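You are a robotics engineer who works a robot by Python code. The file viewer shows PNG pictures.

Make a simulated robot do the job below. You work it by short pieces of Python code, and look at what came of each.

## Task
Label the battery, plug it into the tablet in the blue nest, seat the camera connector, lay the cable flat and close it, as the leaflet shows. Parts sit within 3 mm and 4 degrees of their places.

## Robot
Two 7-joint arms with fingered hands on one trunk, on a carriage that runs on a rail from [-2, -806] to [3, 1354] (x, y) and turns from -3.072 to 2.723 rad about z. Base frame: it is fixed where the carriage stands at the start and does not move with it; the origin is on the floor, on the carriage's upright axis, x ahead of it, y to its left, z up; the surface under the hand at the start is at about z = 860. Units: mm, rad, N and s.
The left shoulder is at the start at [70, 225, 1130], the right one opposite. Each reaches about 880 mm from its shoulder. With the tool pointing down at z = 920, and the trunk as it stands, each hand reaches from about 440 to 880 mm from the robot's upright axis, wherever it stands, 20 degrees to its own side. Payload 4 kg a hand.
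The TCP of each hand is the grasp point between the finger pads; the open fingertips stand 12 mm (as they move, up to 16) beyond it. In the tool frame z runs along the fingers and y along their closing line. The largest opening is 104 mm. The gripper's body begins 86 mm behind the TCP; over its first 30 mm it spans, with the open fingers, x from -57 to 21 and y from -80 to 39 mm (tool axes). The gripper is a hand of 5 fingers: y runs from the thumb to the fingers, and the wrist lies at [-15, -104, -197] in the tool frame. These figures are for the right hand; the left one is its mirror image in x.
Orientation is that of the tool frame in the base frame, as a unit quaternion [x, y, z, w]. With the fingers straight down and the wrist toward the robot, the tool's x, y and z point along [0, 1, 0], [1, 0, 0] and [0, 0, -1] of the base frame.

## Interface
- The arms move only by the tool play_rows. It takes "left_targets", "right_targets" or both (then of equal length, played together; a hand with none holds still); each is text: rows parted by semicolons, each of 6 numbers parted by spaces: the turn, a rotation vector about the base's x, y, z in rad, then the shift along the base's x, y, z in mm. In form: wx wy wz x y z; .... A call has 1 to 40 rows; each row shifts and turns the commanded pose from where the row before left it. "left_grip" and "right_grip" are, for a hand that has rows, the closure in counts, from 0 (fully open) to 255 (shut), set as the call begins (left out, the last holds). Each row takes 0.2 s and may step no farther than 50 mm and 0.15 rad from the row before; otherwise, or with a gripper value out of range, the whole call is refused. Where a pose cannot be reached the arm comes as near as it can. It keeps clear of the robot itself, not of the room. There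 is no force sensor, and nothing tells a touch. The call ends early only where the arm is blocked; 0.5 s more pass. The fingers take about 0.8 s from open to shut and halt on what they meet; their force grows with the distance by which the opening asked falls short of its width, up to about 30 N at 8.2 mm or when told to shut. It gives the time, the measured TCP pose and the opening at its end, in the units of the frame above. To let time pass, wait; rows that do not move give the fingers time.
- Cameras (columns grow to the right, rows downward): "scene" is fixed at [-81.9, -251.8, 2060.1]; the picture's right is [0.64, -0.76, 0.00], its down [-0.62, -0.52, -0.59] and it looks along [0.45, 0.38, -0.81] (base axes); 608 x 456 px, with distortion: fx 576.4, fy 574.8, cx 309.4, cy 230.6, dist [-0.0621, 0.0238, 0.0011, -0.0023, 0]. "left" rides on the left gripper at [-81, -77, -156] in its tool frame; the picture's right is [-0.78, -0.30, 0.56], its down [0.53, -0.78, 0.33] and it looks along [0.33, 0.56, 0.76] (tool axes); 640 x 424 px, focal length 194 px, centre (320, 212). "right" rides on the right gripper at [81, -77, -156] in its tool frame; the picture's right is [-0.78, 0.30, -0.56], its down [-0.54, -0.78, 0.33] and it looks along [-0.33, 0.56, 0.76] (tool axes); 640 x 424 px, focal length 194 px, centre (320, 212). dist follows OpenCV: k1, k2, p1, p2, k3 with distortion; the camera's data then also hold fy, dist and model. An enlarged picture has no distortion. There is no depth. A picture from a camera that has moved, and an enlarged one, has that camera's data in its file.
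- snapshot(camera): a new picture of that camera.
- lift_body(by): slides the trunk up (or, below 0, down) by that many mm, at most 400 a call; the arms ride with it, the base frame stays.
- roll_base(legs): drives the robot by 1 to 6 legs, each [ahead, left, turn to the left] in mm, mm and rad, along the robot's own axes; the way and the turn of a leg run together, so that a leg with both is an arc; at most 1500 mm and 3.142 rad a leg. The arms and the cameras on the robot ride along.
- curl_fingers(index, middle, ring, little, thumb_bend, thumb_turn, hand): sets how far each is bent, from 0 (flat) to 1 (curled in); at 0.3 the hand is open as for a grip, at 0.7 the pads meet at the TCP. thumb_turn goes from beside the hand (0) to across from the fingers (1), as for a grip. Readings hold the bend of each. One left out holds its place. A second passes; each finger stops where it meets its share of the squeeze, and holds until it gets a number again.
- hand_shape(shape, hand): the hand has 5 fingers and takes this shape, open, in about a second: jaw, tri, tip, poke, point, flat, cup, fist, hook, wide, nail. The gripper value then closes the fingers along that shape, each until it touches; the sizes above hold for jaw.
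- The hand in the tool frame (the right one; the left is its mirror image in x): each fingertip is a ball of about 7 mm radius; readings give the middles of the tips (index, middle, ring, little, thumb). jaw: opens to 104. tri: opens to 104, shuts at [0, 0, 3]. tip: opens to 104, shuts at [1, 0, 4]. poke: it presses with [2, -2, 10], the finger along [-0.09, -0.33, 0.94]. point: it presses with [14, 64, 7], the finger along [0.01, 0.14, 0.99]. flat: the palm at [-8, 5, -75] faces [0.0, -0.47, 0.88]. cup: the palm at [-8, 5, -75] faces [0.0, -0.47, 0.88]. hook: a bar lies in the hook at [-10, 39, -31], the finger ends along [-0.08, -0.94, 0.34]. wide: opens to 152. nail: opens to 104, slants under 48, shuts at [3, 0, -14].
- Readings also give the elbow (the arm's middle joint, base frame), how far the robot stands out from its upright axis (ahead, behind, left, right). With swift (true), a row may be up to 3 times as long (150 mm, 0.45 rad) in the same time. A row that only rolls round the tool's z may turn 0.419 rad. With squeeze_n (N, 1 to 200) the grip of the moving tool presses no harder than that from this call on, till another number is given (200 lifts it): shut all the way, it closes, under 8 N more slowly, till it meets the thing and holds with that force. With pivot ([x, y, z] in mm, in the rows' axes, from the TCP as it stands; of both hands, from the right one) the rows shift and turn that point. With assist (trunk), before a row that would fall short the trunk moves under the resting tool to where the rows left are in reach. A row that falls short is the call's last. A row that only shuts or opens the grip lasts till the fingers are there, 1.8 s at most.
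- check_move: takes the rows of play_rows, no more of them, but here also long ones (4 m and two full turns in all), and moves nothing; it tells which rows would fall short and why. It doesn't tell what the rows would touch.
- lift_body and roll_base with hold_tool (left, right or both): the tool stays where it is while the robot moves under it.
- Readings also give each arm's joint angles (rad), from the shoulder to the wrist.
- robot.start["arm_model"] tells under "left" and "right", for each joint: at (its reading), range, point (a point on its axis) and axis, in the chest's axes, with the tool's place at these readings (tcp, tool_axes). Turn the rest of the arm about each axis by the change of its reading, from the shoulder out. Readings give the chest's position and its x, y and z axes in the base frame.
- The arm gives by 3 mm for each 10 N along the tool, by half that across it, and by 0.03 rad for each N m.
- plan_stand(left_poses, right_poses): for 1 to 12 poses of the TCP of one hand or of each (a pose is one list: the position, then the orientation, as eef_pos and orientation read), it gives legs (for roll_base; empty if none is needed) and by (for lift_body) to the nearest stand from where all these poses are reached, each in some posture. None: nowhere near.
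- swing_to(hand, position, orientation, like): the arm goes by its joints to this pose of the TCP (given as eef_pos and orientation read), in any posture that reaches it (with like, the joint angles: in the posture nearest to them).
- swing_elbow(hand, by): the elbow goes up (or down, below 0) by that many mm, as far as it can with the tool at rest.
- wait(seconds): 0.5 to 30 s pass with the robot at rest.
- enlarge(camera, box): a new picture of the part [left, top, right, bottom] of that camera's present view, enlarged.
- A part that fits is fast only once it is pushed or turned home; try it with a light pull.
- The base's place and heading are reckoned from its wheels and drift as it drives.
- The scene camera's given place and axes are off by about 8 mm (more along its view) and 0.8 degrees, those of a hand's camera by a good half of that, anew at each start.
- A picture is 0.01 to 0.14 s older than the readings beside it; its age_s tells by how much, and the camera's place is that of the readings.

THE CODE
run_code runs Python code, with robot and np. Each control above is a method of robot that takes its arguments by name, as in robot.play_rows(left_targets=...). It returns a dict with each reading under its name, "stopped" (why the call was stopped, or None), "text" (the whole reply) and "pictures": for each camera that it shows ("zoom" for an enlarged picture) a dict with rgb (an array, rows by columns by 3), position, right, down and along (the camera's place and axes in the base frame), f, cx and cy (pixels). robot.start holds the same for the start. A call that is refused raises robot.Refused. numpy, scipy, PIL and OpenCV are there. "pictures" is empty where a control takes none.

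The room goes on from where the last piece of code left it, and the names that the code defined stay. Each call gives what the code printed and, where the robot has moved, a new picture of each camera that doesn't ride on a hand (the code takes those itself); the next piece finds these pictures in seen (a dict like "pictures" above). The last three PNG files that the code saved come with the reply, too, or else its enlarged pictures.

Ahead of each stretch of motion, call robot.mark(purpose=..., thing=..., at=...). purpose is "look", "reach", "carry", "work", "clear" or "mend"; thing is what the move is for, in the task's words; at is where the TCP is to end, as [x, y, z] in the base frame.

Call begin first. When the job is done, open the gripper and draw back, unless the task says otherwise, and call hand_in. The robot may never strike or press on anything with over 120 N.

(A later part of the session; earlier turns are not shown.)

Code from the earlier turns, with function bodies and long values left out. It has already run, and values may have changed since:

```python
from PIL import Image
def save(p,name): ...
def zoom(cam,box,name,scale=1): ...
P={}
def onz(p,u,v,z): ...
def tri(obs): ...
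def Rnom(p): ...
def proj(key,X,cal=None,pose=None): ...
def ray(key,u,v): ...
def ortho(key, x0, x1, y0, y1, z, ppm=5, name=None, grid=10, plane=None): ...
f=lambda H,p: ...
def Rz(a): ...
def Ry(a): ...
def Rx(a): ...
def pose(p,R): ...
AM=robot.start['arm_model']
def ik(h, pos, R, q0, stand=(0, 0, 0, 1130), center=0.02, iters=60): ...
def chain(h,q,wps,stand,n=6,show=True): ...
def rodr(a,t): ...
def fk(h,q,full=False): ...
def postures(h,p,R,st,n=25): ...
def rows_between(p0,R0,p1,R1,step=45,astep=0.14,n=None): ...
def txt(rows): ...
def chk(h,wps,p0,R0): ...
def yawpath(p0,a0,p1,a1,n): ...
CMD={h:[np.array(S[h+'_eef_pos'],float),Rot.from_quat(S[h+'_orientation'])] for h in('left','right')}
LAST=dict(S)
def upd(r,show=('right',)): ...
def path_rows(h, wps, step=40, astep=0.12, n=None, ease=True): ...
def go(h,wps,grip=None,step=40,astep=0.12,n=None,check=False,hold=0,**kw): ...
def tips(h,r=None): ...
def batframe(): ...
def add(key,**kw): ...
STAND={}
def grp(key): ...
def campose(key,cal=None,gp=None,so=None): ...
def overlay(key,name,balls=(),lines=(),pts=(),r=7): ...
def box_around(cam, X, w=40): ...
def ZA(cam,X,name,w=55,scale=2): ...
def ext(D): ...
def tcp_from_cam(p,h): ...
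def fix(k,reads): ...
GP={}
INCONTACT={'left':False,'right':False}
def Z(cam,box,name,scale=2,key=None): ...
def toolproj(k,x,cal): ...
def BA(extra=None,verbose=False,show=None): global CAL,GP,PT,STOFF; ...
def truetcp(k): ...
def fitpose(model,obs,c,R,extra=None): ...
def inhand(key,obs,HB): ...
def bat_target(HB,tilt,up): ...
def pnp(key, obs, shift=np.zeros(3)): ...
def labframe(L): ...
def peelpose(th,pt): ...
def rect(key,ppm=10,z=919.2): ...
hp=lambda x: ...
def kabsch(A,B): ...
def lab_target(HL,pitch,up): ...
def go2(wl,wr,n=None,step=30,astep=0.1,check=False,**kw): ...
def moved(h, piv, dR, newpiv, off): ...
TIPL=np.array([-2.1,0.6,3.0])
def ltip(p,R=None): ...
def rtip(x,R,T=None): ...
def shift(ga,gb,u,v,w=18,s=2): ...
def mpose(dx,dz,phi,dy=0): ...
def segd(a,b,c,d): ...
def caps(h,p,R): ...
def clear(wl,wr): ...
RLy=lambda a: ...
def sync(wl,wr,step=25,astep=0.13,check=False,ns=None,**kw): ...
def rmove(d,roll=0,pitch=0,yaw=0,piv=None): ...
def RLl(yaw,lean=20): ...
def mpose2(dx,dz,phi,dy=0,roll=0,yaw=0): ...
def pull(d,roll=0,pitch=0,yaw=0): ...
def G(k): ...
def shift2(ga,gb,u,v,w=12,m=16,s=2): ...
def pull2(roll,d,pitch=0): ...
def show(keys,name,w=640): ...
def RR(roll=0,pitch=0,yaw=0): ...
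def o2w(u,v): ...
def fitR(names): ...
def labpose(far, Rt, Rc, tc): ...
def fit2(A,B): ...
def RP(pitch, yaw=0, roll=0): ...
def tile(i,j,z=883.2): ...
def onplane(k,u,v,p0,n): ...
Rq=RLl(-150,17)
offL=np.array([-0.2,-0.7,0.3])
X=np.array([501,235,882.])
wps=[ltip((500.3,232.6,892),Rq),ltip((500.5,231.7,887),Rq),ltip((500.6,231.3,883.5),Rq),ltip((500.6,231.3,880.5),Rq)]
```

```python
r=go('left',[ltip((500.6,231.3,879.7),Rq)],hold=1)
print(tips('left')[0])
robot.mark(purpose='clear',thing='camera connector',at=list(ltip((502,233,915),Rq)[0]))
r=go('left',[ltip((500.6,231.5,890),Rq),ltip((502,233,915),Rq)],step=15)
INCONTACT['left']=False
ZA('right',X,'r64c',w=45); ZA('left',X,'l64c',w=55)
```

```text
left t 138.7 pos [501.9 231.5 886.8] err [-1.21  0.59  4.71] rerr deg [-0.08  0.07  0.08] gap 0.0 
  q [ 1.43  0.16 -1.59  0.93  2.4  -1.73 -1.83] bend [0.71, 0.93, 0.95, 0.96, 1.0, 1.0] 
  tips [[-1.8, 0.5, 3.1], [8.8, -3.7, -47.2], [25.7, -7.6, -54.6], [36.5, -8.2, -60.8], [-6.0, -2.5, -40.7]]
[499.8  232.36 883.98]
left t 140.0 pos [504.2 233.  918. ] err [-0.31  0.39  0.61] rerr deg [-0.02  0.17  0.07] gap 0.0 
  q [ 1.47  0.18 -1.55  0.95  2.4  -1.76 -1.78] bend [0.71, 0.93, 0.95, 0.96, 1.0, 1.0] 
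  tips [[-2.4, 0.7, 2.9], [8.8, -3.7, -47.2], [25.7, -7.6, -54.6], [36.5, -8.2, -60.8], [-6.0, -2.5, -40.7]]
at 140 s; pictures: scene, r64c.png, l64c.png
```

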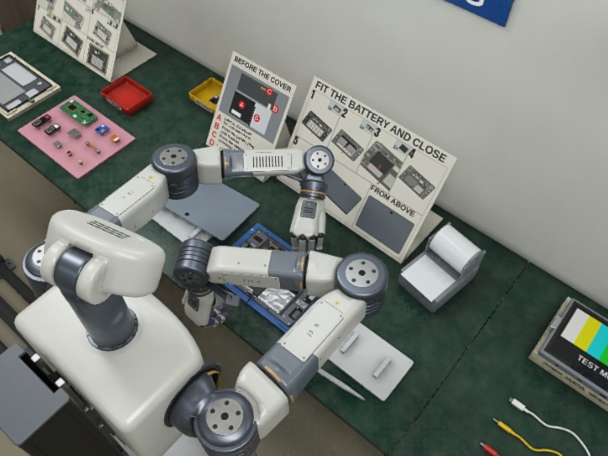

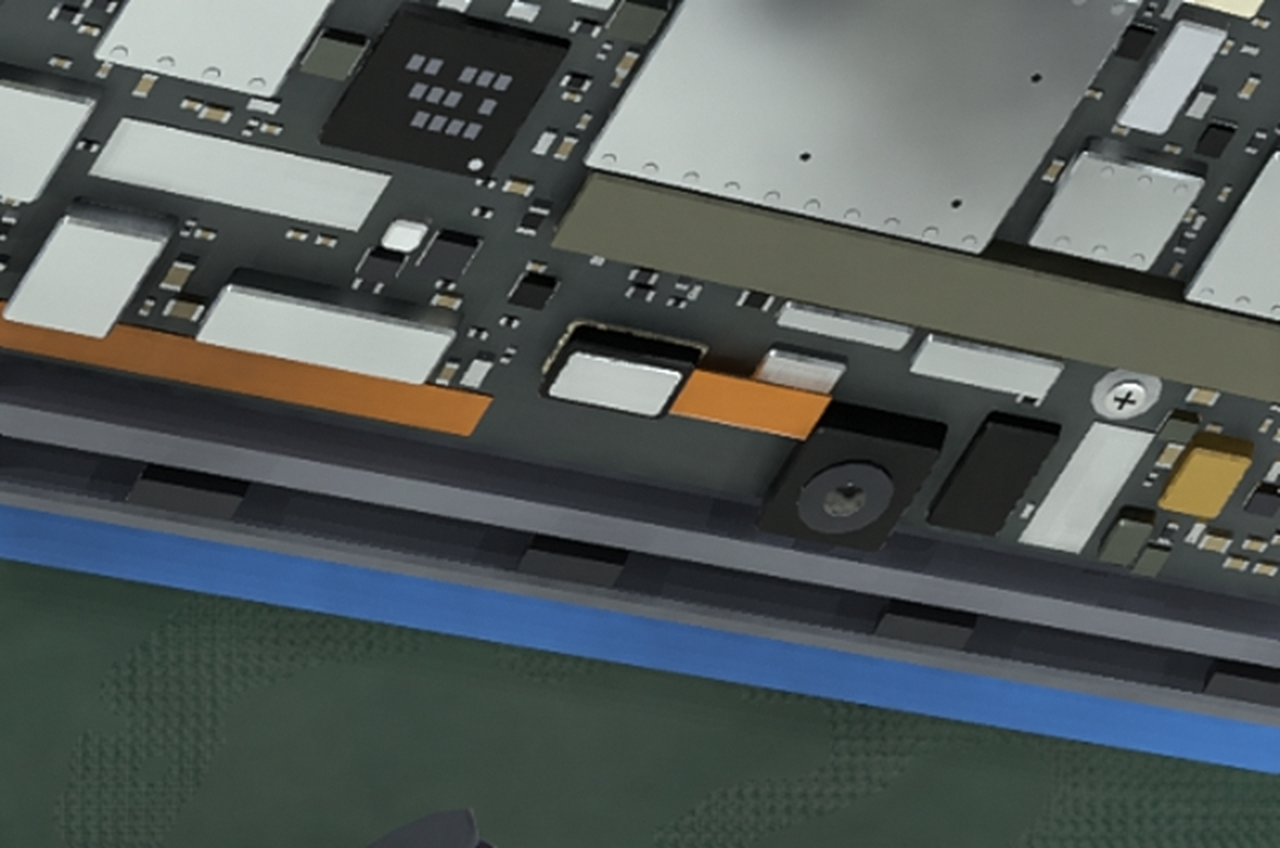

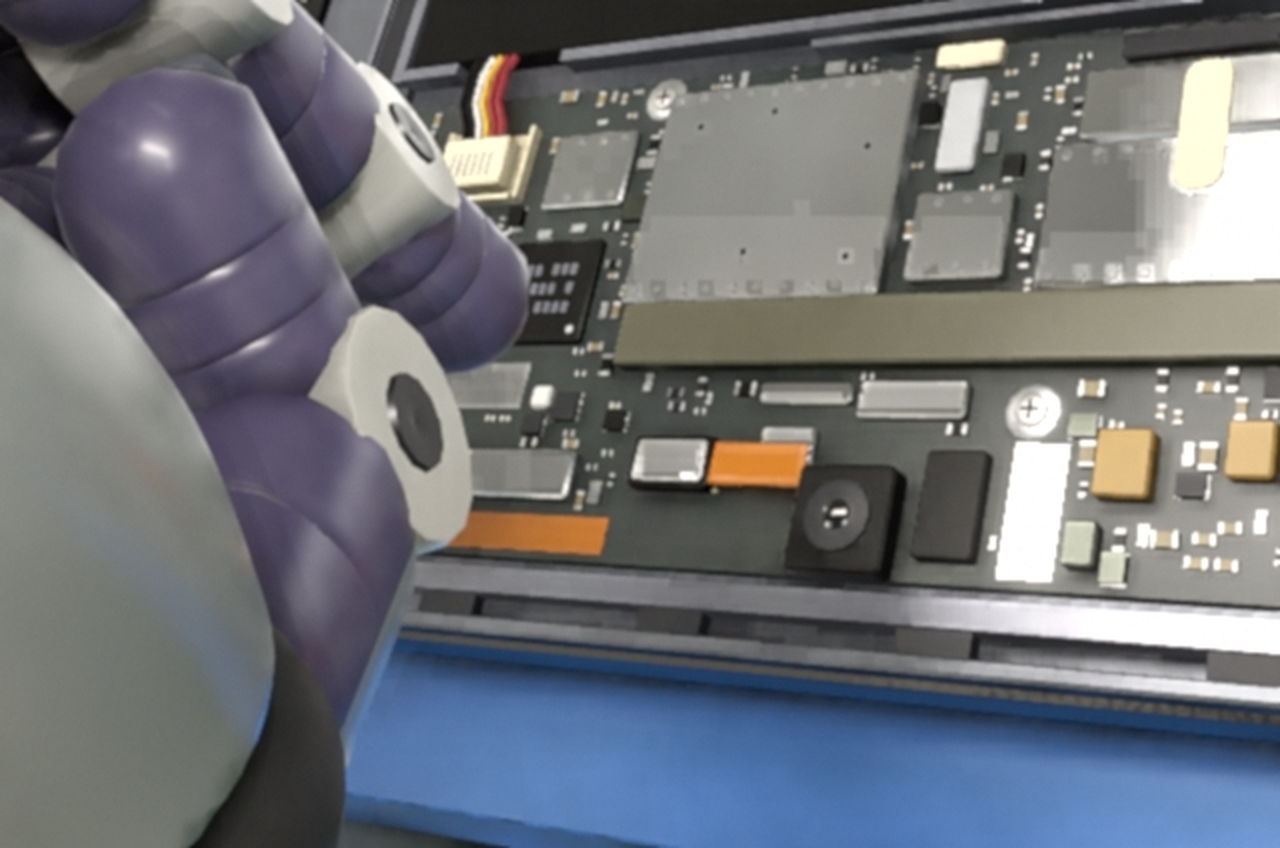

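```python
Xc=np.array([338,250,895.])
ZA('right',Xc,'r64k',w=150); ZA('left',Xc,'l64k',w=70); ZA('scene',Xc,'s64k',w=60)
print(tips('right'))
for k in ['r64k','l64k','s64k']:
    print(k, proj(k,np.array([[367,260,880],[310,245,913.]])).round())
```

```text
[[287.03 264.35 892.11]
 [293.21 279.67 900.27]
 [258.36 296.36 956.32]
 [257.56 308.21 961.33]
 [316.39 269.75 915.99]]
r64k [[609. 508.]
 [692. 349.]]
l64k [[732. 612.]
 [597. 245.]]
s64k [[676. 375.]
 [541. 510.]]
at 140 s; pictures: r64k.png, l64k.png, s64k.png
```

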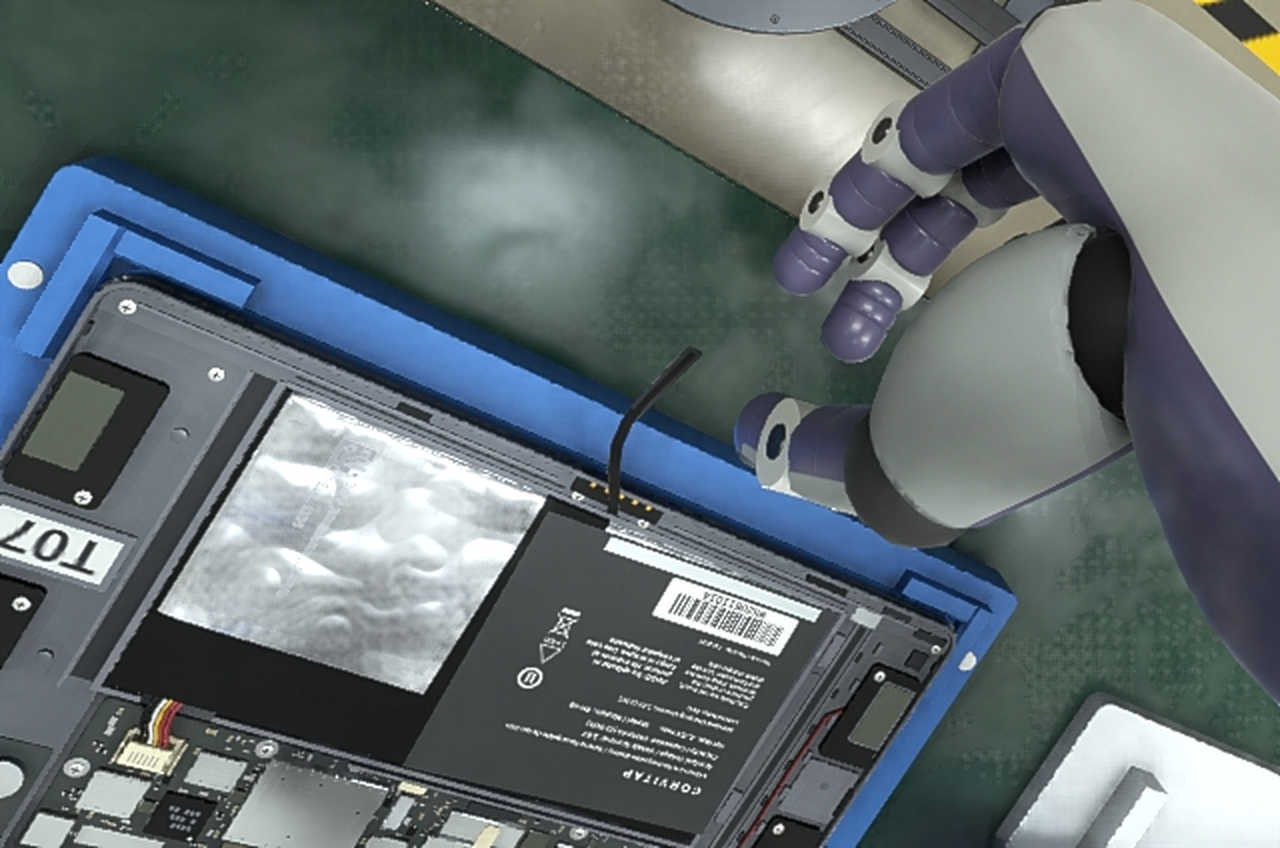

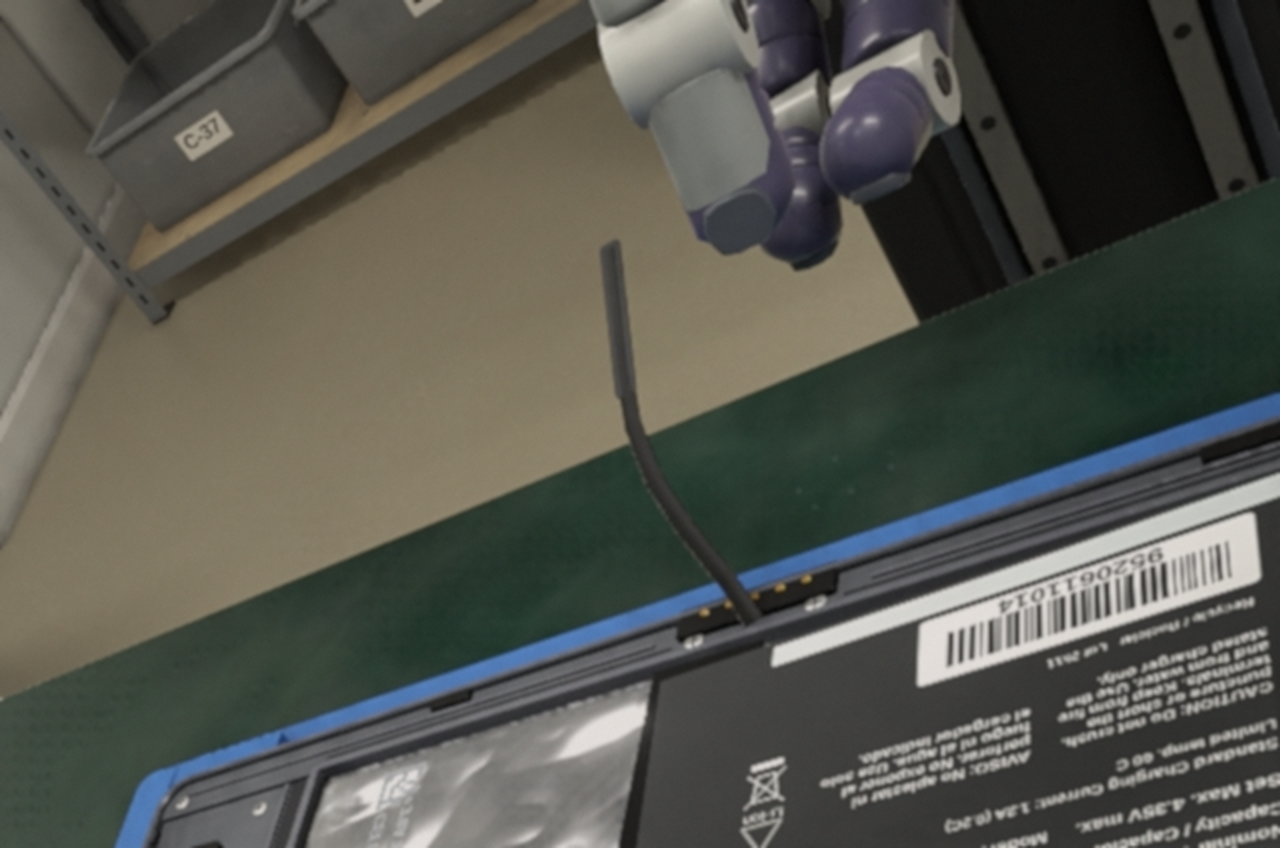

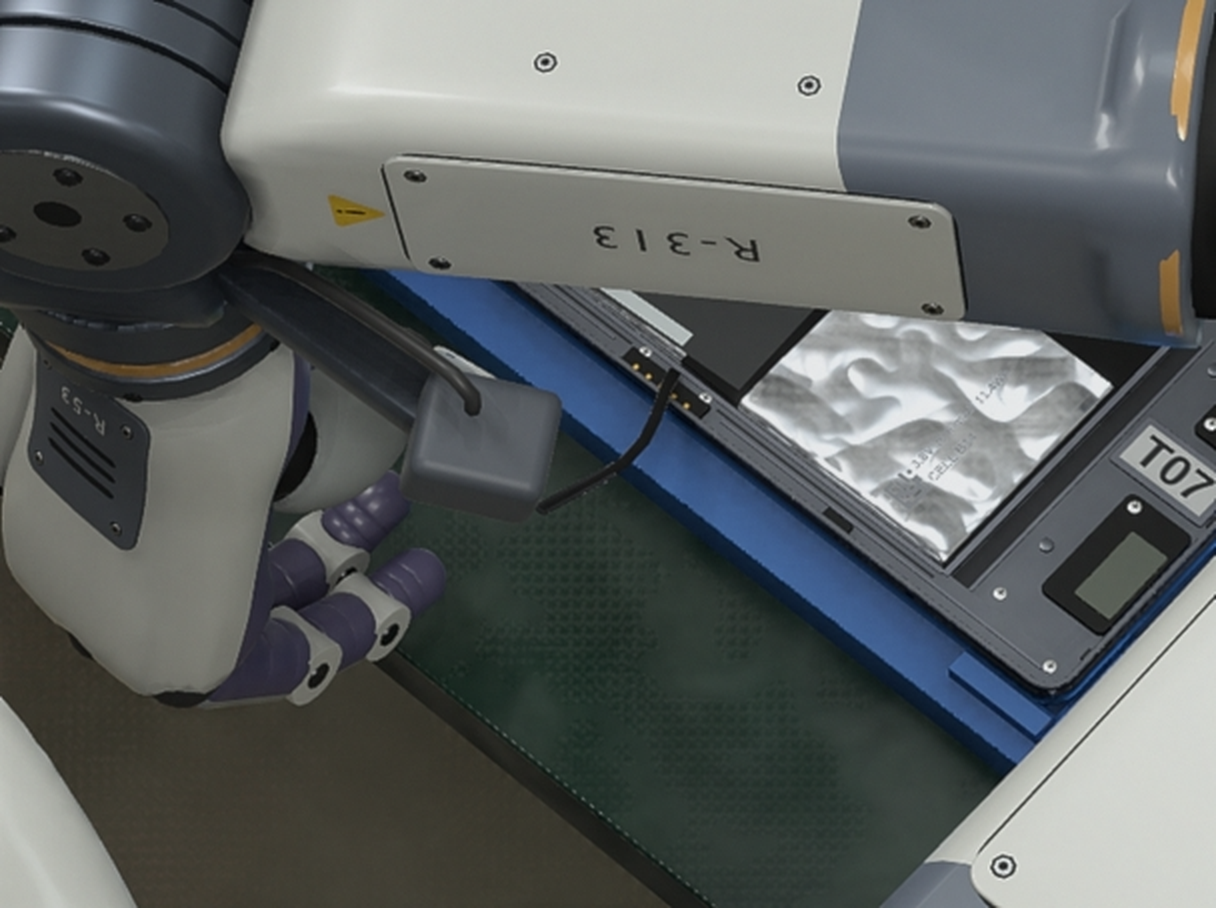

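```python
for nm,o in dict(tip=[('r64k',696,352),('l64k',611,243),('s64k',543,508)],bend=[('r64k',630,413),('l64k',628,412),('s64k',622,463)],root=[('r64k',612,513),('l64k',753,621),('s64k',678,371)]).items():
    print(nm,tri(o), tri([o[0],o[2]]))
Z('scene',[205,50,305,160],'s64leaf')
Z('scene',[290,75,460,260],'s64leaf2')
```

```text
tip (array([310.57, 246.36, 912.1 ]), array([0.06, 0.91, 0.97])) (array([313.68, 249.32, 903.27]), array([0.31, 0.31]))
bend (array([334.9 , 246.17, 897.87]), array([0.55, 0.71, 0.78])) (array([336.31, 247.  , 894.72]), array([0.53, 0.53]))
root (array([368.7 , 262.  , 878.04]), array([0.17, 0.74, 0.79])) (array([370.11, 262.71, 875.43]), array([0.36, 0.36]))
at 140 s; pictures: s64leaf.png, s64leaf2.png
```

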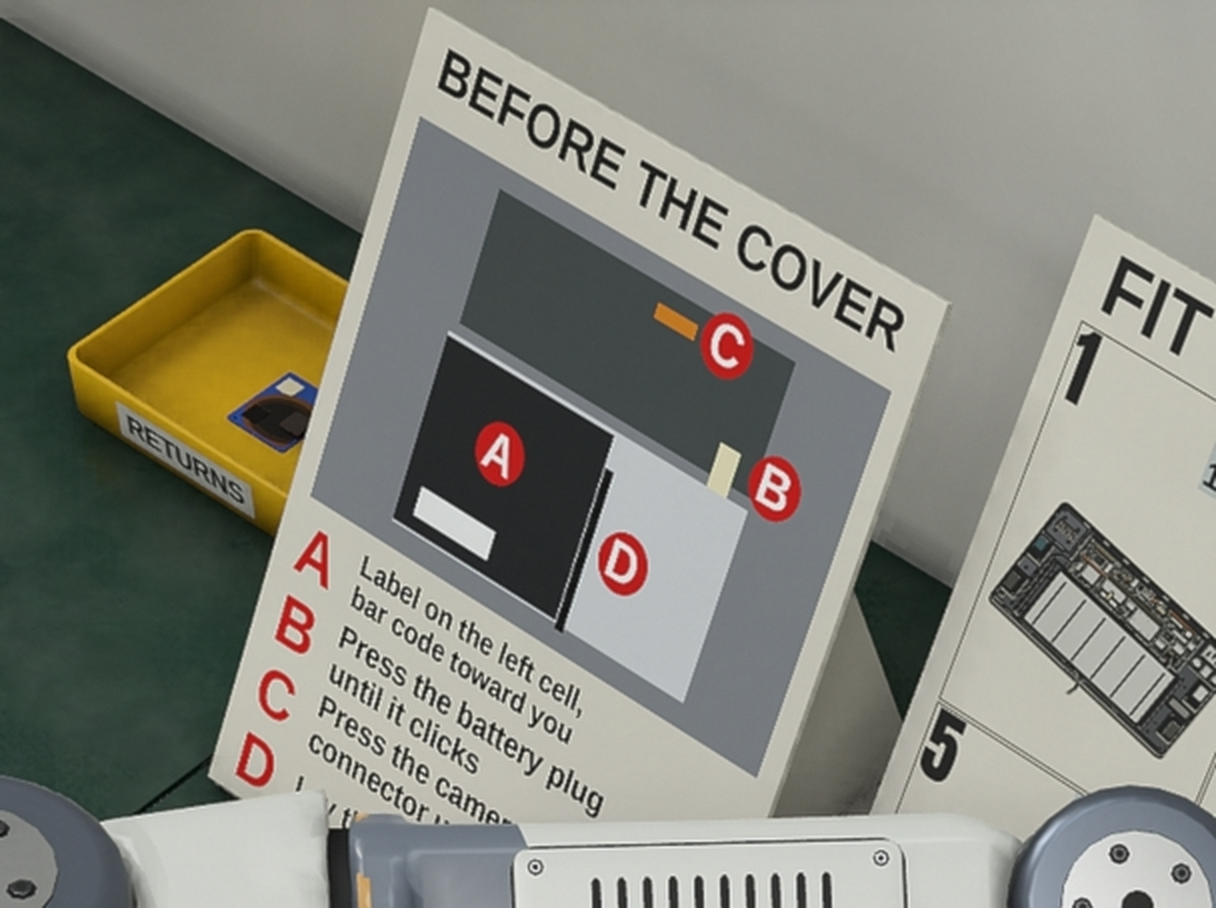

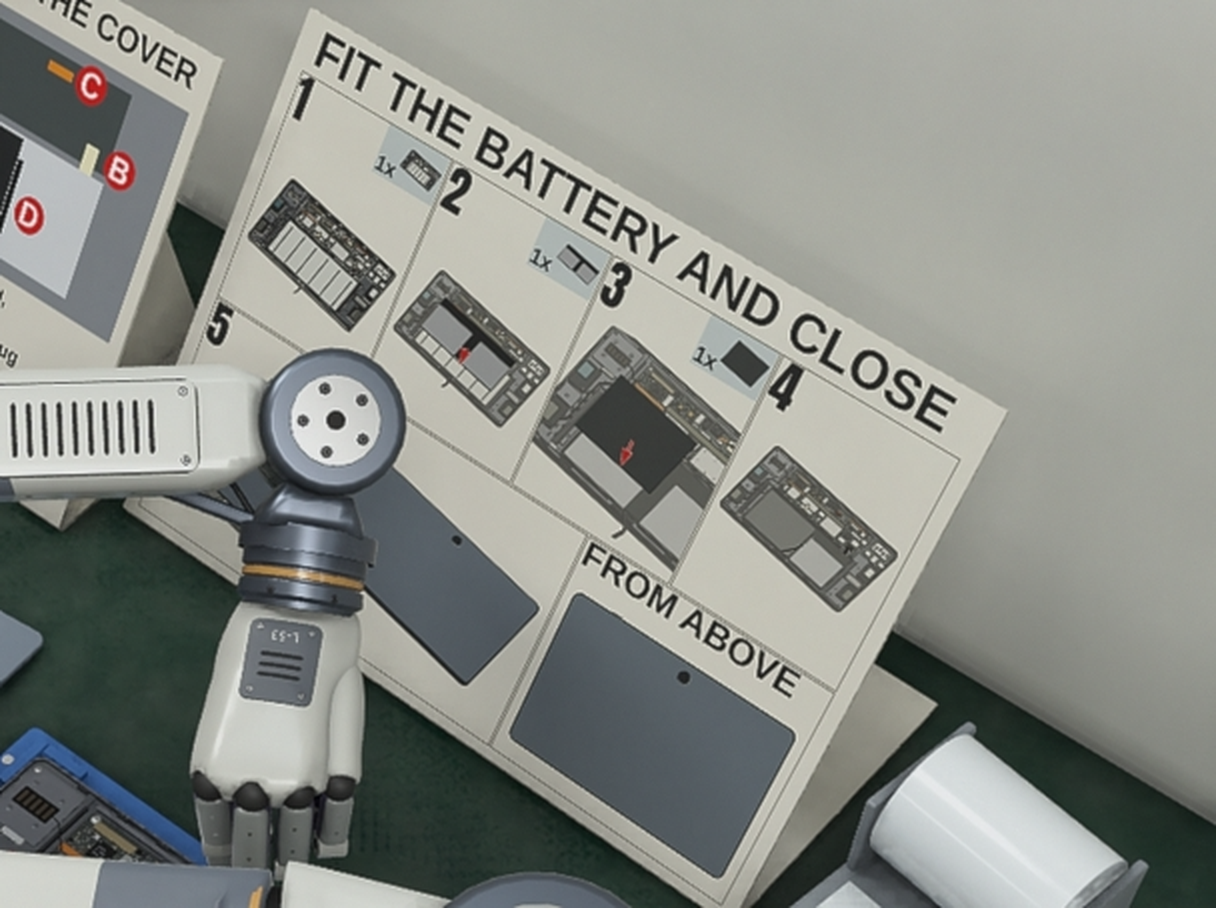

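```python
import os
print(os.getcwd()); print([k for k in P if 'cov' in k or k.endswith('w')])
Xv=np.array([500,550,872.])
ZA('left',Xv,'l64v',w=230); ZA('right',Xv,'r64v',w=200); Z('scene',[140,160,280,265],'s64v')
```

```text
/workdir/runs/start0
['s_cov', 'l_cov', 's17_cov', 'l19_cov', 'l31_cov', 'r58w', 'l58w', 's58w']
at 140 s; pictures: l64v.png, r64v.png, s64v.png
```

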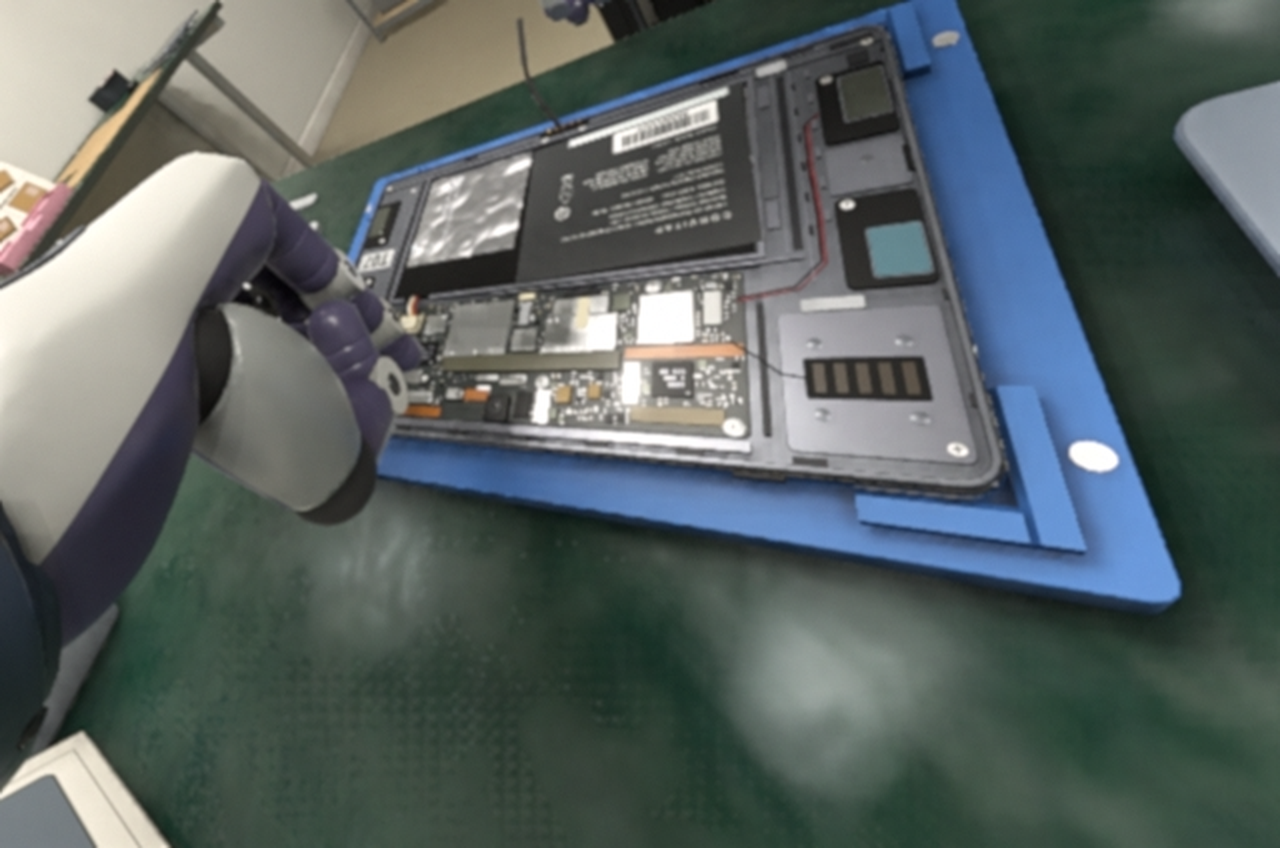

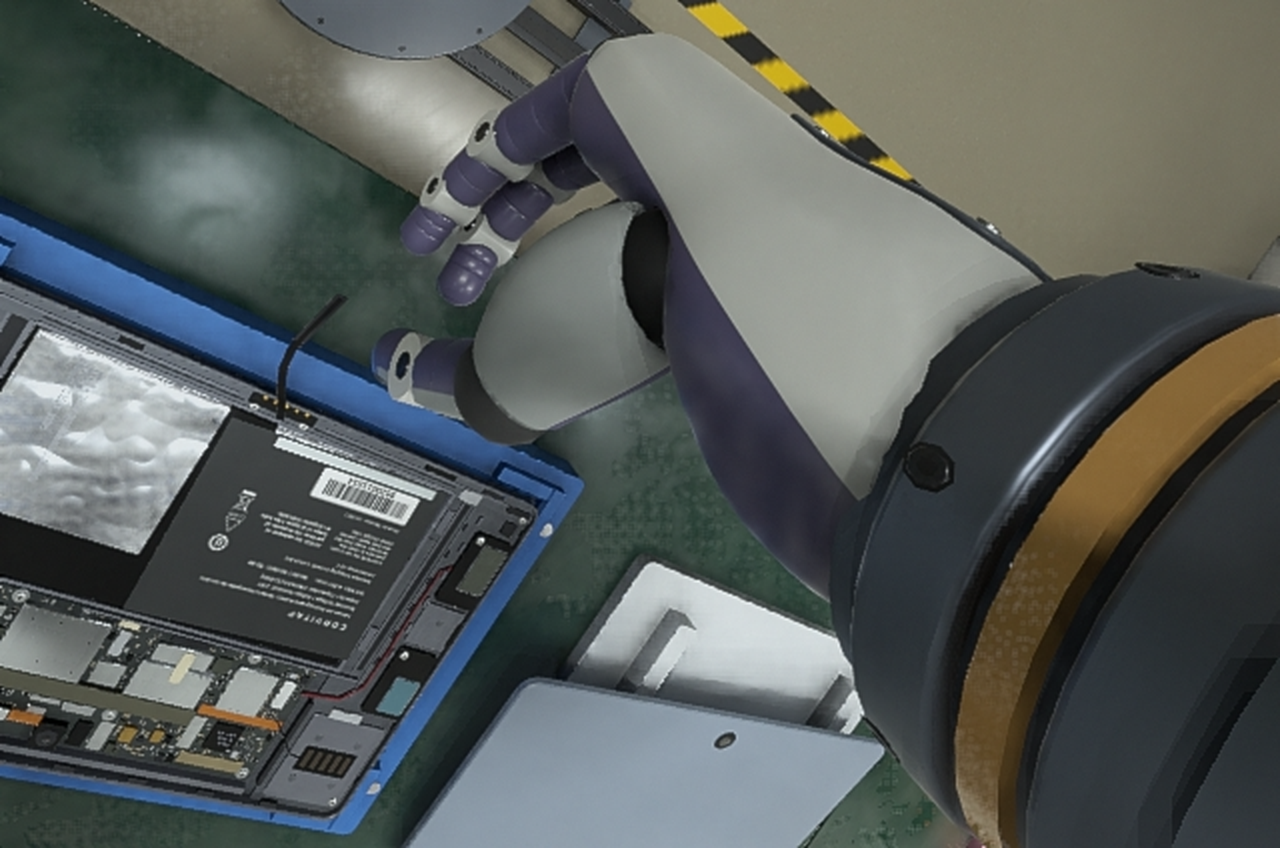

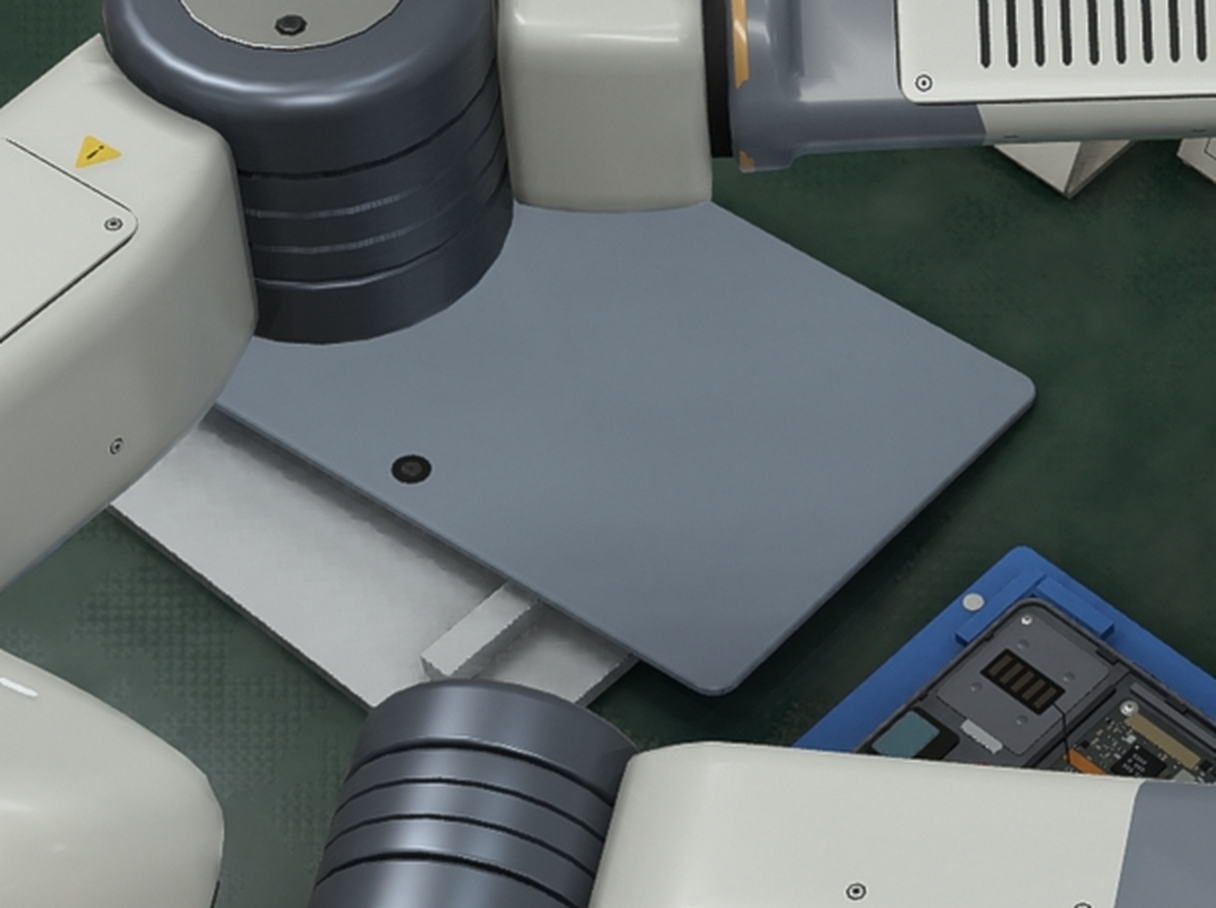

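```python
for k in ['s17_cov','l19_cov','l31_cov']:
    im=Image.fromarray(np.asarray(P[k]['rgb']).astype(np.uint8)); s=P[k].get('scale',1)
    im=im.resize((im.width*s,im.height*s),Image.LANCZOS); im.save('v_'+k+'.png'); print(k,im.size,campose(k)[0])
```

```text
s17_cov (1216, 908) [ -80.88 -249.8  2052.82]
l19_cov (1280, 848) [ 317.51  504.42 1294.99]
l31_cov (1280, 848) [ 444.07  462.7  1141.53]
at 140 s; pictures: v_s17_cov.png, v_l19_cov.png, v_l31_cov.png
```

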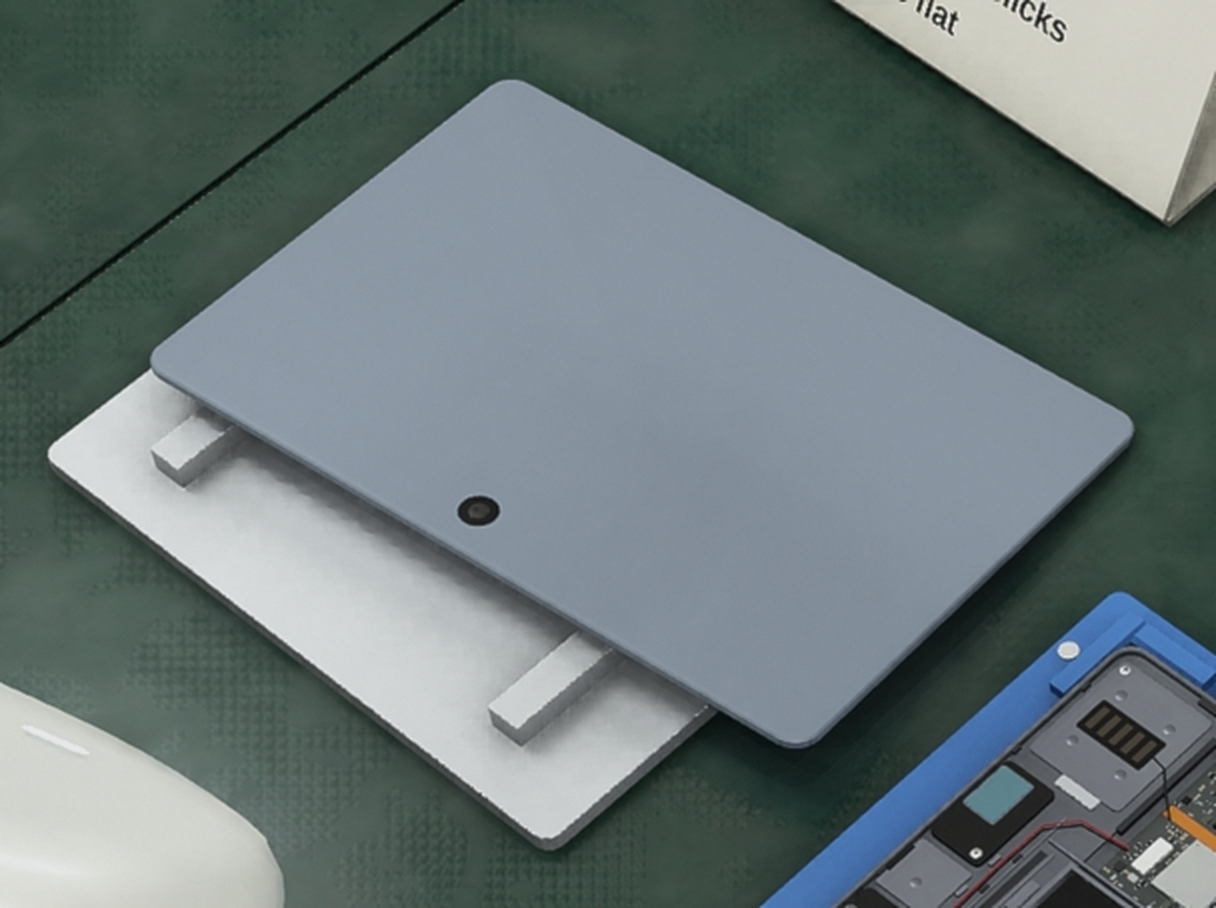

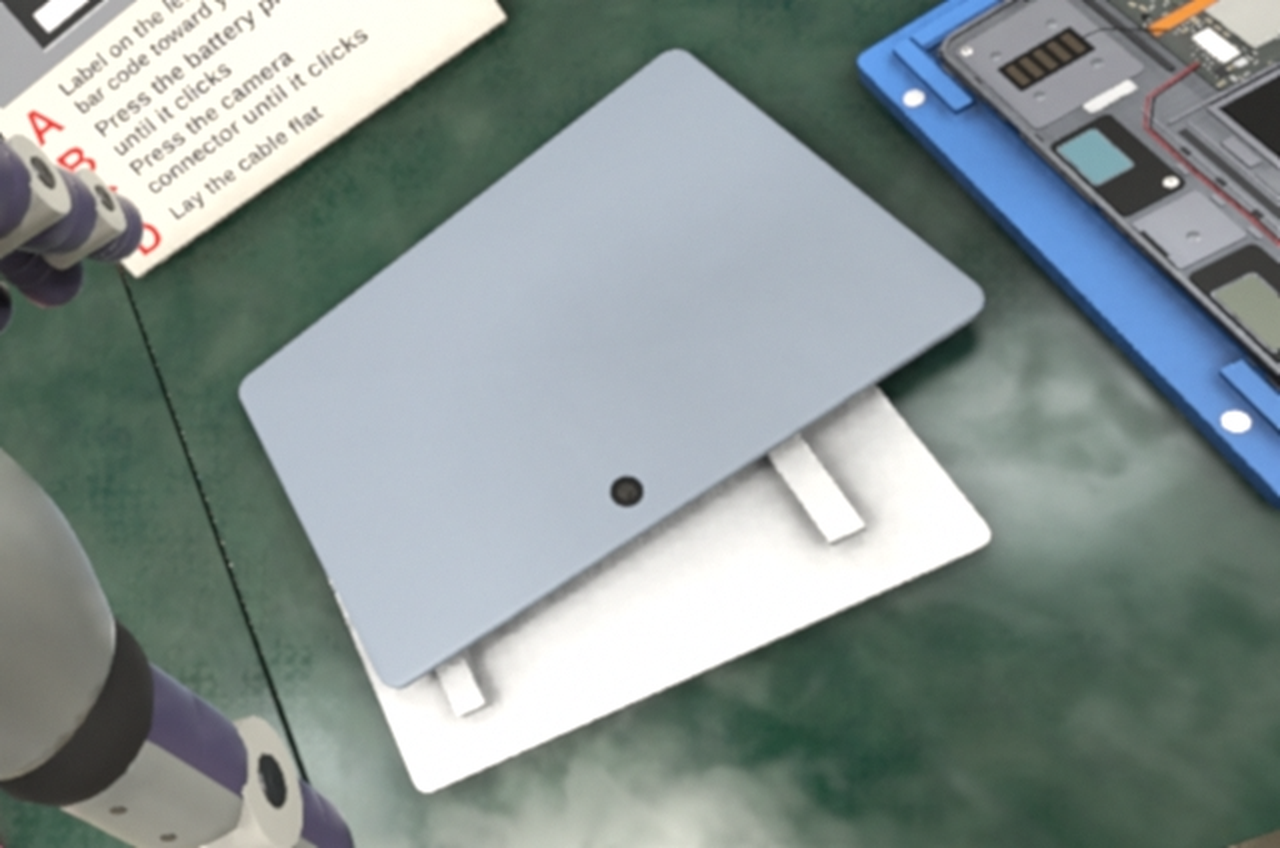

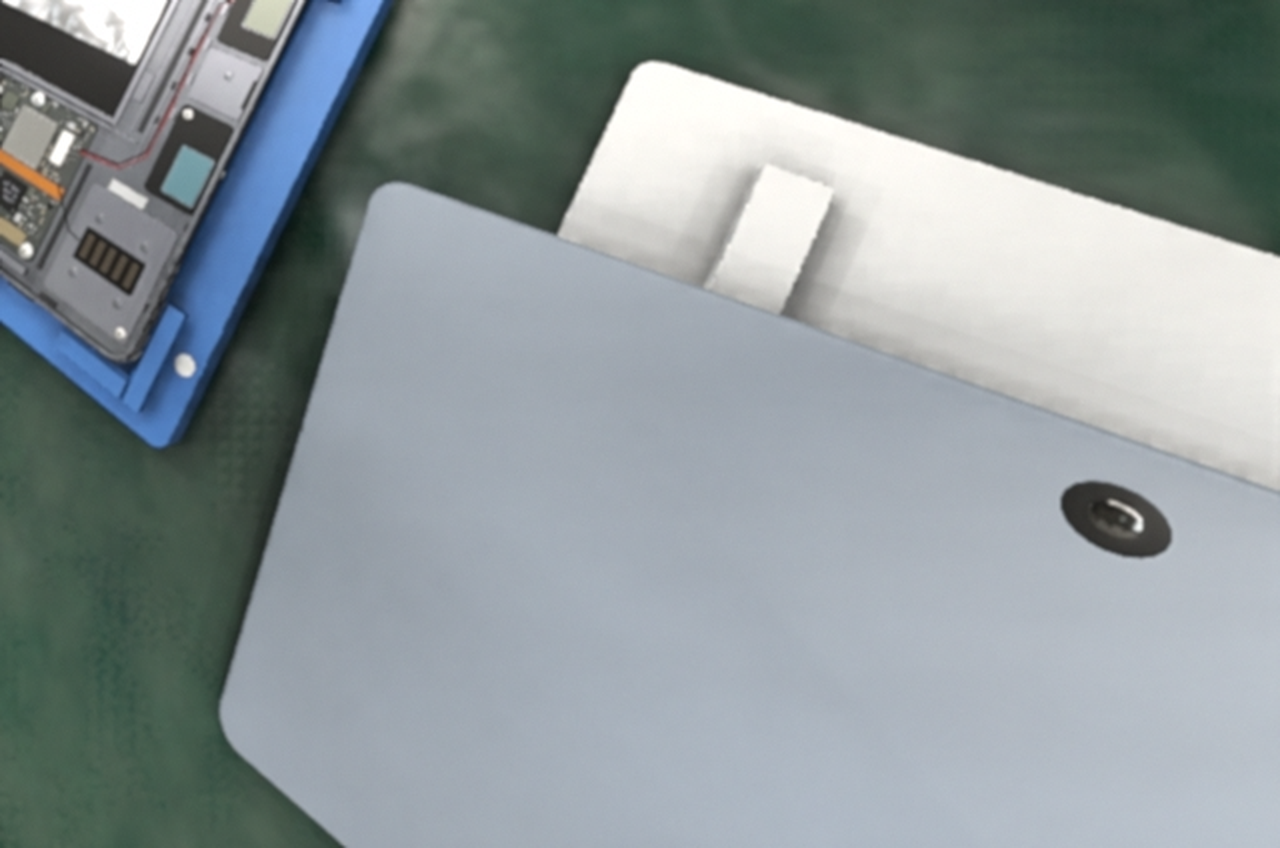

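```python
print({k:np.round(v,1) for k,v in PT.items()})
for k in ['s17_cov','l19_cov','l31_cov','r64v','s64v','l64v','r58w','s58w','l58w']: print(k,grp(k),grp(k) in GP, STAND.get(k))
```

```text
{'nFR': array([508.4, 125. , 872.1]), 'nNR': array([372.5, 125.4, 872.1]), 'nFL': array([509.3, 391. , 872.1]), 'nNL': array([373.2, 391.3, 872. ]), 'scNR': array([367.6, 145.5, 878.4]), 'scb': array([374.6, 166.3, 877.2]), 'sp1': array([410.5, 156.8, 878.9]), 'sp2': array([438.5, 157.2, 878.8]), 'b1': array([508.4, 184.9, 876.5]), 'b2': array([476.5, 184.1, 876.4]), 'b3': array([459.6, 219.1, 876.5]), 'b4': array([495.6, 268. , 876.5]), 'scFL': array([511.8, 370.8, 878.4]), 'scNL': array([370.2, 372.1, 878.4]), 'trL': array([472.4,  54.1, 865. ]), 'trR': array([ 472. , -117.8,  865.3]), 'batA': array([509.7,  59.3, 862.7]), 'batB': array([577.1,  16.5, 862. ]), 'batC': array([ 494.4, -113.4,  878.5]), 'batD': array([426.7, -71.2, 878.2]), 'bi1': array([492.1,  -5.9, 869.6]), 'bi2': array([482.7, -20.9, 870.9]), 'bo1': array([542.2, -37.5, 869.6]), 'bo2': array([532.9, -52.7, 870.8]), 'labFL': array([666.2,   3.3, 919.9]), 'labNR': array([576.3, -70.6, 918.7]), 'stripR': array([579.7, -53.1, 918.7]), 'stripL': array([590.4,  11.6, 918.7]), 'bcR': array([588.3, -33.2, 918.9]), 'barL1': array([448.2,  17.8, 873.8]), 'barL2': array([447.9,   8.2, 873.9]), 'labFR': array([652.3, -83.2, 919.4]), 'labNL': array([589.8,  16. , 919.2]), 'linNL': array([620.6,  15.1, 911.8]), 'linNR': array([599.4, -78.3, 919.3]), 'dispTopL': array([773.1,  -4.6, 976.6]), 'covNRc': array([433.2, 422.9, 880.1]), 'covFRc': array([586.7, 439.9, 861.2]), 'covNLc': array([407.3, 658.9, 883.6]), 'cbarL': array([390.8, 640. , 872.3]), 'ctrayNL': array([373. , 665.7, 866.3]), 'cabTip': array([310.5, 245.4, 913.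 ]), 'cabMid': array([335.7, 245.7, 897.3]), 'cabMid2': array([347.8, 249.2, 890.5]), 'cabRoot': array([367.7, 260.5, 880.4]), 'camCon': array([501.9, 233.6, 885.5]), 'camSock': array([502.3, 232.3, 874.7]), 'camLens': array([506.5, 252.3, 878.7]), 'sock': array([467. , 196.1, 876.6]), 'plug': array([490.2,  54. , 871.8]), 'th1': array([453.8,  -2.4, 996. ]), 'th2': array([ 457.4,   -2.6, 1005.7]), 'k_i1': array([552.7, -58.2, 962.3]), 'k_m1': array([545.8, -77.4, 961.2]), 'k_t1': array([448.7,  -4.9, 960.9]), 'b5': array([508.8, 327.9, 876.4]), 'b6': array([459.8, 304.9, 876.4]), 'sp3': array([440. , 359.5, 879. ]), 'bayFL': array([453.5, 337. , 875.6]), 'bayNR': array([370.3, 179.4, 878.3]), 'bayFR': array([453.1, 179.3, 877.7]), 'Li': array([623. , -60.1, 919.3]), 'nlabFR': array([652.3, -83.2, 919.4]), 'nLi': array([623. , -60.1, 919.3]), 'nlinNR': array([598.7, -78.3, 919. ]), 'nlinFR': array([683. , -92.3, 919. ]), 'nlinFL': array([698.8,   2. , 919. ]), 'nq1': array([462. , 206. , 877.8]), 'nq2': array([470.6, 206.1, 877.8]), 'nq3': array([456.9, 205.2, 877. ]), 'nq4': array([470.3, 201.9, 877.4])}
s17_cov None False 1
l19_cov ('left', np.float64(321.3), np.float64(506.1), np.float64(1293.0), np.float64(0.553), np.float64(0.338), np.float64(-0.761)) False 1
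l31_cov ('left', np.float64(442.6), np.float64(460.5), np.float64(1140.1), np.float64(-0.044), np.float64(-0.648), np.float64(-0.76)) True 1
r64v ('right', np.float64(255.7), np.float64(190.9), np.float64(1072.0), np.float64(0.045), np.float64(0.332), np.float64(-0.942)) False 1
s64v None False 1
l64v ('left', np.float64(567.0), np.float64(363.5), np.float64(1043.6), np.float64(-0.486), np.float64(-0.668), np.float64(-0.564)) False 1
r58w ('right', np.float64(255.4), np.float64(190.9), np.float64(1072.0), np.float64(0.045), np.float64(0.332), np.float64(-0.942)) True 1
s58w None False 1
l58w ('left', np.float64(527.8), np.float64(378.9), np.float64(1013.9), np.float64(-0.619), np.float64(-0.551), np.float64(-0.56)) False 1
at 140 s; pictures: none, as the robot has not moved
```

```python
qL=np.array(LAST['left_joint angles']);qR=np.array(LAST['right_joint angles'])
def seqL(pitch=20):
    return [(CMD['left'][0],CMD['left'][1]),(np.array([470,400,960.]),RP(70,15)),(np.array([400,538,920.]),RP(pitch+10,6)),(np.array([438,542,882.]),RP(pitch,6)),(np.array([438,542,930.]),RP(pitch-5,6)),
      (np.array([450,500,940.]),RP(pitch-5,-45)),(np.array([480,420,940.]),RP(pitch-5,-90)),(np.array([500,330,935.]),RP(pitch-5,-135)),(np.array([500,258,925.]),RP(pitch-3,-180)),(np.array([500,258,897.]),RP(pitch,-180)),(np.array([535,258,890.]),RP(pitch+15,-180))]
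for y in [241,150,80]:
  for z in [1130,1230,1300,1380]:
    q,w=chain('left',qL,seqL(),(0,y,0.005,z),n=4,show=False);print(y,z,np.round(w,2),q.round(2))
```

```text
241 1130 [979.35   0.  ] [ 1.35  0.42 -1.29  1.34  1.58 -1.88 -3.  ]
241 1230 [840.71   0.  ] [ 1.29  0.43 -1.49  1.3   1.57 -1.65 -3.  ]
241 1300 [851.58   0.  ] [ 1.23  0.39 -1.61  1.21  1.56 -1.5  -3.  ]
241 1380 [34.56  0.  ] [ 1.1  -0.18 -1.64  0.24 -1.57  1.41 -2.72]
150 1130 [1061.98    0.  ] [ 1.32  0.65 -1.26  1.45  1.59 -1.9  -3.  ]
150 1230 [925.14   0.  ] [ 1.28  0.65 -1.48  1.41  1.57 -1.66 -3.  ]
150 1300 [885.19   0.  ] [ 1.23  0.61 -1.61  1.33  1.56 -1.49 -3.  ]
150 1380 [12.54  0.  ] [ 1.11  0.1  -1.63  0.55 -1.58  1.41 -2.69]
80 1130 [1075.2    0. ] [ 1.32  0.82 -1.26  1.49  1.6  -1.89 -3.  ]
80 1230 [283.27   0.  ] [-1.15  2.57  0.71  1.22 -0.83  1.19 -2.65]
80 1300 [367.68   0.  ] [-1.15  2.57  0.63  1.2  -0.78  1.05 -2.7 ]
80 1380 [8.2 0. ] [ 1.12  0.26 -1.63  0.64 -1.57  1.4  -2.75]
at 140 s; pictures: none, as the robot has not moved
```

```python
q,w=chain('left',qL,seqL(),(0,241,0.005,1300),n=4,show=True)
print()
rng=np.random.default_rng(0)
rg=np.array(AM['left']['range'])
def sols(h,p,R,stand,N=40):
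    out=[];rg=np.array(AM[h]['range'])
    for i in range(N):
        q,e,m,el,wr=ik(h,p,R,rng.uniform(rg[:,0],rg[:,1]),stand,iters=80)
        if e<2 and not any(np.abs(q-o[0]).max()<.5 for o in out): out.append((q,m,el))
    return out
for nm,i in (('pick',3),('place',9)):
    print(nm)
    for q,m,el in sols('left',*seqL()[i],(0,241,0.005,1300)): print(q.round(2),round(m,2),el.round())
```

```text
[470. 400. 960.] q [ 1.39  0.67 -1.68  1.74  1.68 -1.45 -1.83] err 0.0 marg 0.56 elbow [ 342.  663. 1247.] wr [ 504.  393. 1181.]
   [400. 538. 920.] q [ 0.99  1.26 -1.73  2.35  0.48 -1.16 -1.65] err 0.0 marg 0.16 elbow [ 169.  784. 1230.] wr [ 284.  511. 1109.]
   [438. 542. 882.] q [ 0.69  1.17 -1.53  2.19  0.17 -1.08 -1.59] err 0.0 marg 0.33 elbow [ 163.  772. 1184.] wr [ 291.  511. 1048.]
   [438. 542. 930.] q [ 0.6   1.23 -1.39  2.31  0.12 -1.14 -1.61] err 0.0 marg 0.21 elbow [ 145.  780. 1193.] wr [ 277.  510. 1082.]
   [450. 500. 940.] q [ 0.98  1.41 -1.67  2.12  0.99 -0.4  -3.  ] err 1.3 marg 0.00 elbow [ 128.  799. 1256.] wr [ 324.  605. 1092.]
   [480. 420. 940.] q [ 0.53  1.06 -0.9   1.8   1.68 -1.06 -3.  ] err 442.2 marg 0.00 elbow [ 168.  756. 1151.] wr [ 434.  590. 1087.]
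   [500. 330. 935.] q [ 0.76  0.61 -0.88  1.4   1.56 -1.73 -3.  ] err 638.8 marg 0.00 elbow [ 276.  648. 1100.] wr [ 557.  494. 1093.]
   [500. 258. 925.] q [ 1.12  0.32 -1.33  1.09  1.55 -1.92 -3.  ] err 844.8 marg 0.00 elbow [ 367.  555. 1161.] wr [ 612.  354. 1117.]
   [500. 258. 897.] q [ 1.11  0.34 -1.4   1.09  1.58 -1.8  -3.  ] err 851.6 marg 0.00 elbow [ 364.  561. 1159.] wr [ 605.  361. 1092.]
   [535. 258. 890.] q [ 1.23  0.39 -1.61  1.21  1.56 -1.5  -3.  ] err 833.5 marg 0.00 elbow [ 371.  580. 1193.] wr [ 588.  361. 1105.]

pick
[-0.17  0.86 -0.47  2.19  0.18 -1.18 -2.2 ] 0.33 [  47.  719. 1072.]
[ 0.76  1.17 -1.62  2.19  0.17 -1.07 -1.56] 0.33 [ 171.  772. 1190.]
[-0.27 -0.2   0.27  2.19  0.03 -1.31  2.89] 0.11 [ -2. 405. 973.]
place
[ 1.19 -0.13 -1.63  0.36  1.72 -1.73  0.49] 0.27 [ 380.  404. 1176.]
[ 1.21 -0.13 -1.73  0.36 -1.32  1.71 -2.65] 0.27 [ 381.  404. 1179.]
[ 1.02 -0.22 -0.49  0.36  0.52 -1.91  0.4 ] 0.09 [ 359.  383. 1143.]
[ 1.1  -0.15 -1.13  0.36  1.2  -1.82  0.48] 0.19 [ 371.  401. 1157.]
[ 1.   -0.34  0.16  0.36 -0.17 -1.93  0.27] 0.06 [ 351.  358. 1143.]
at 140 s; pictures: none, as the robot has not moved
```

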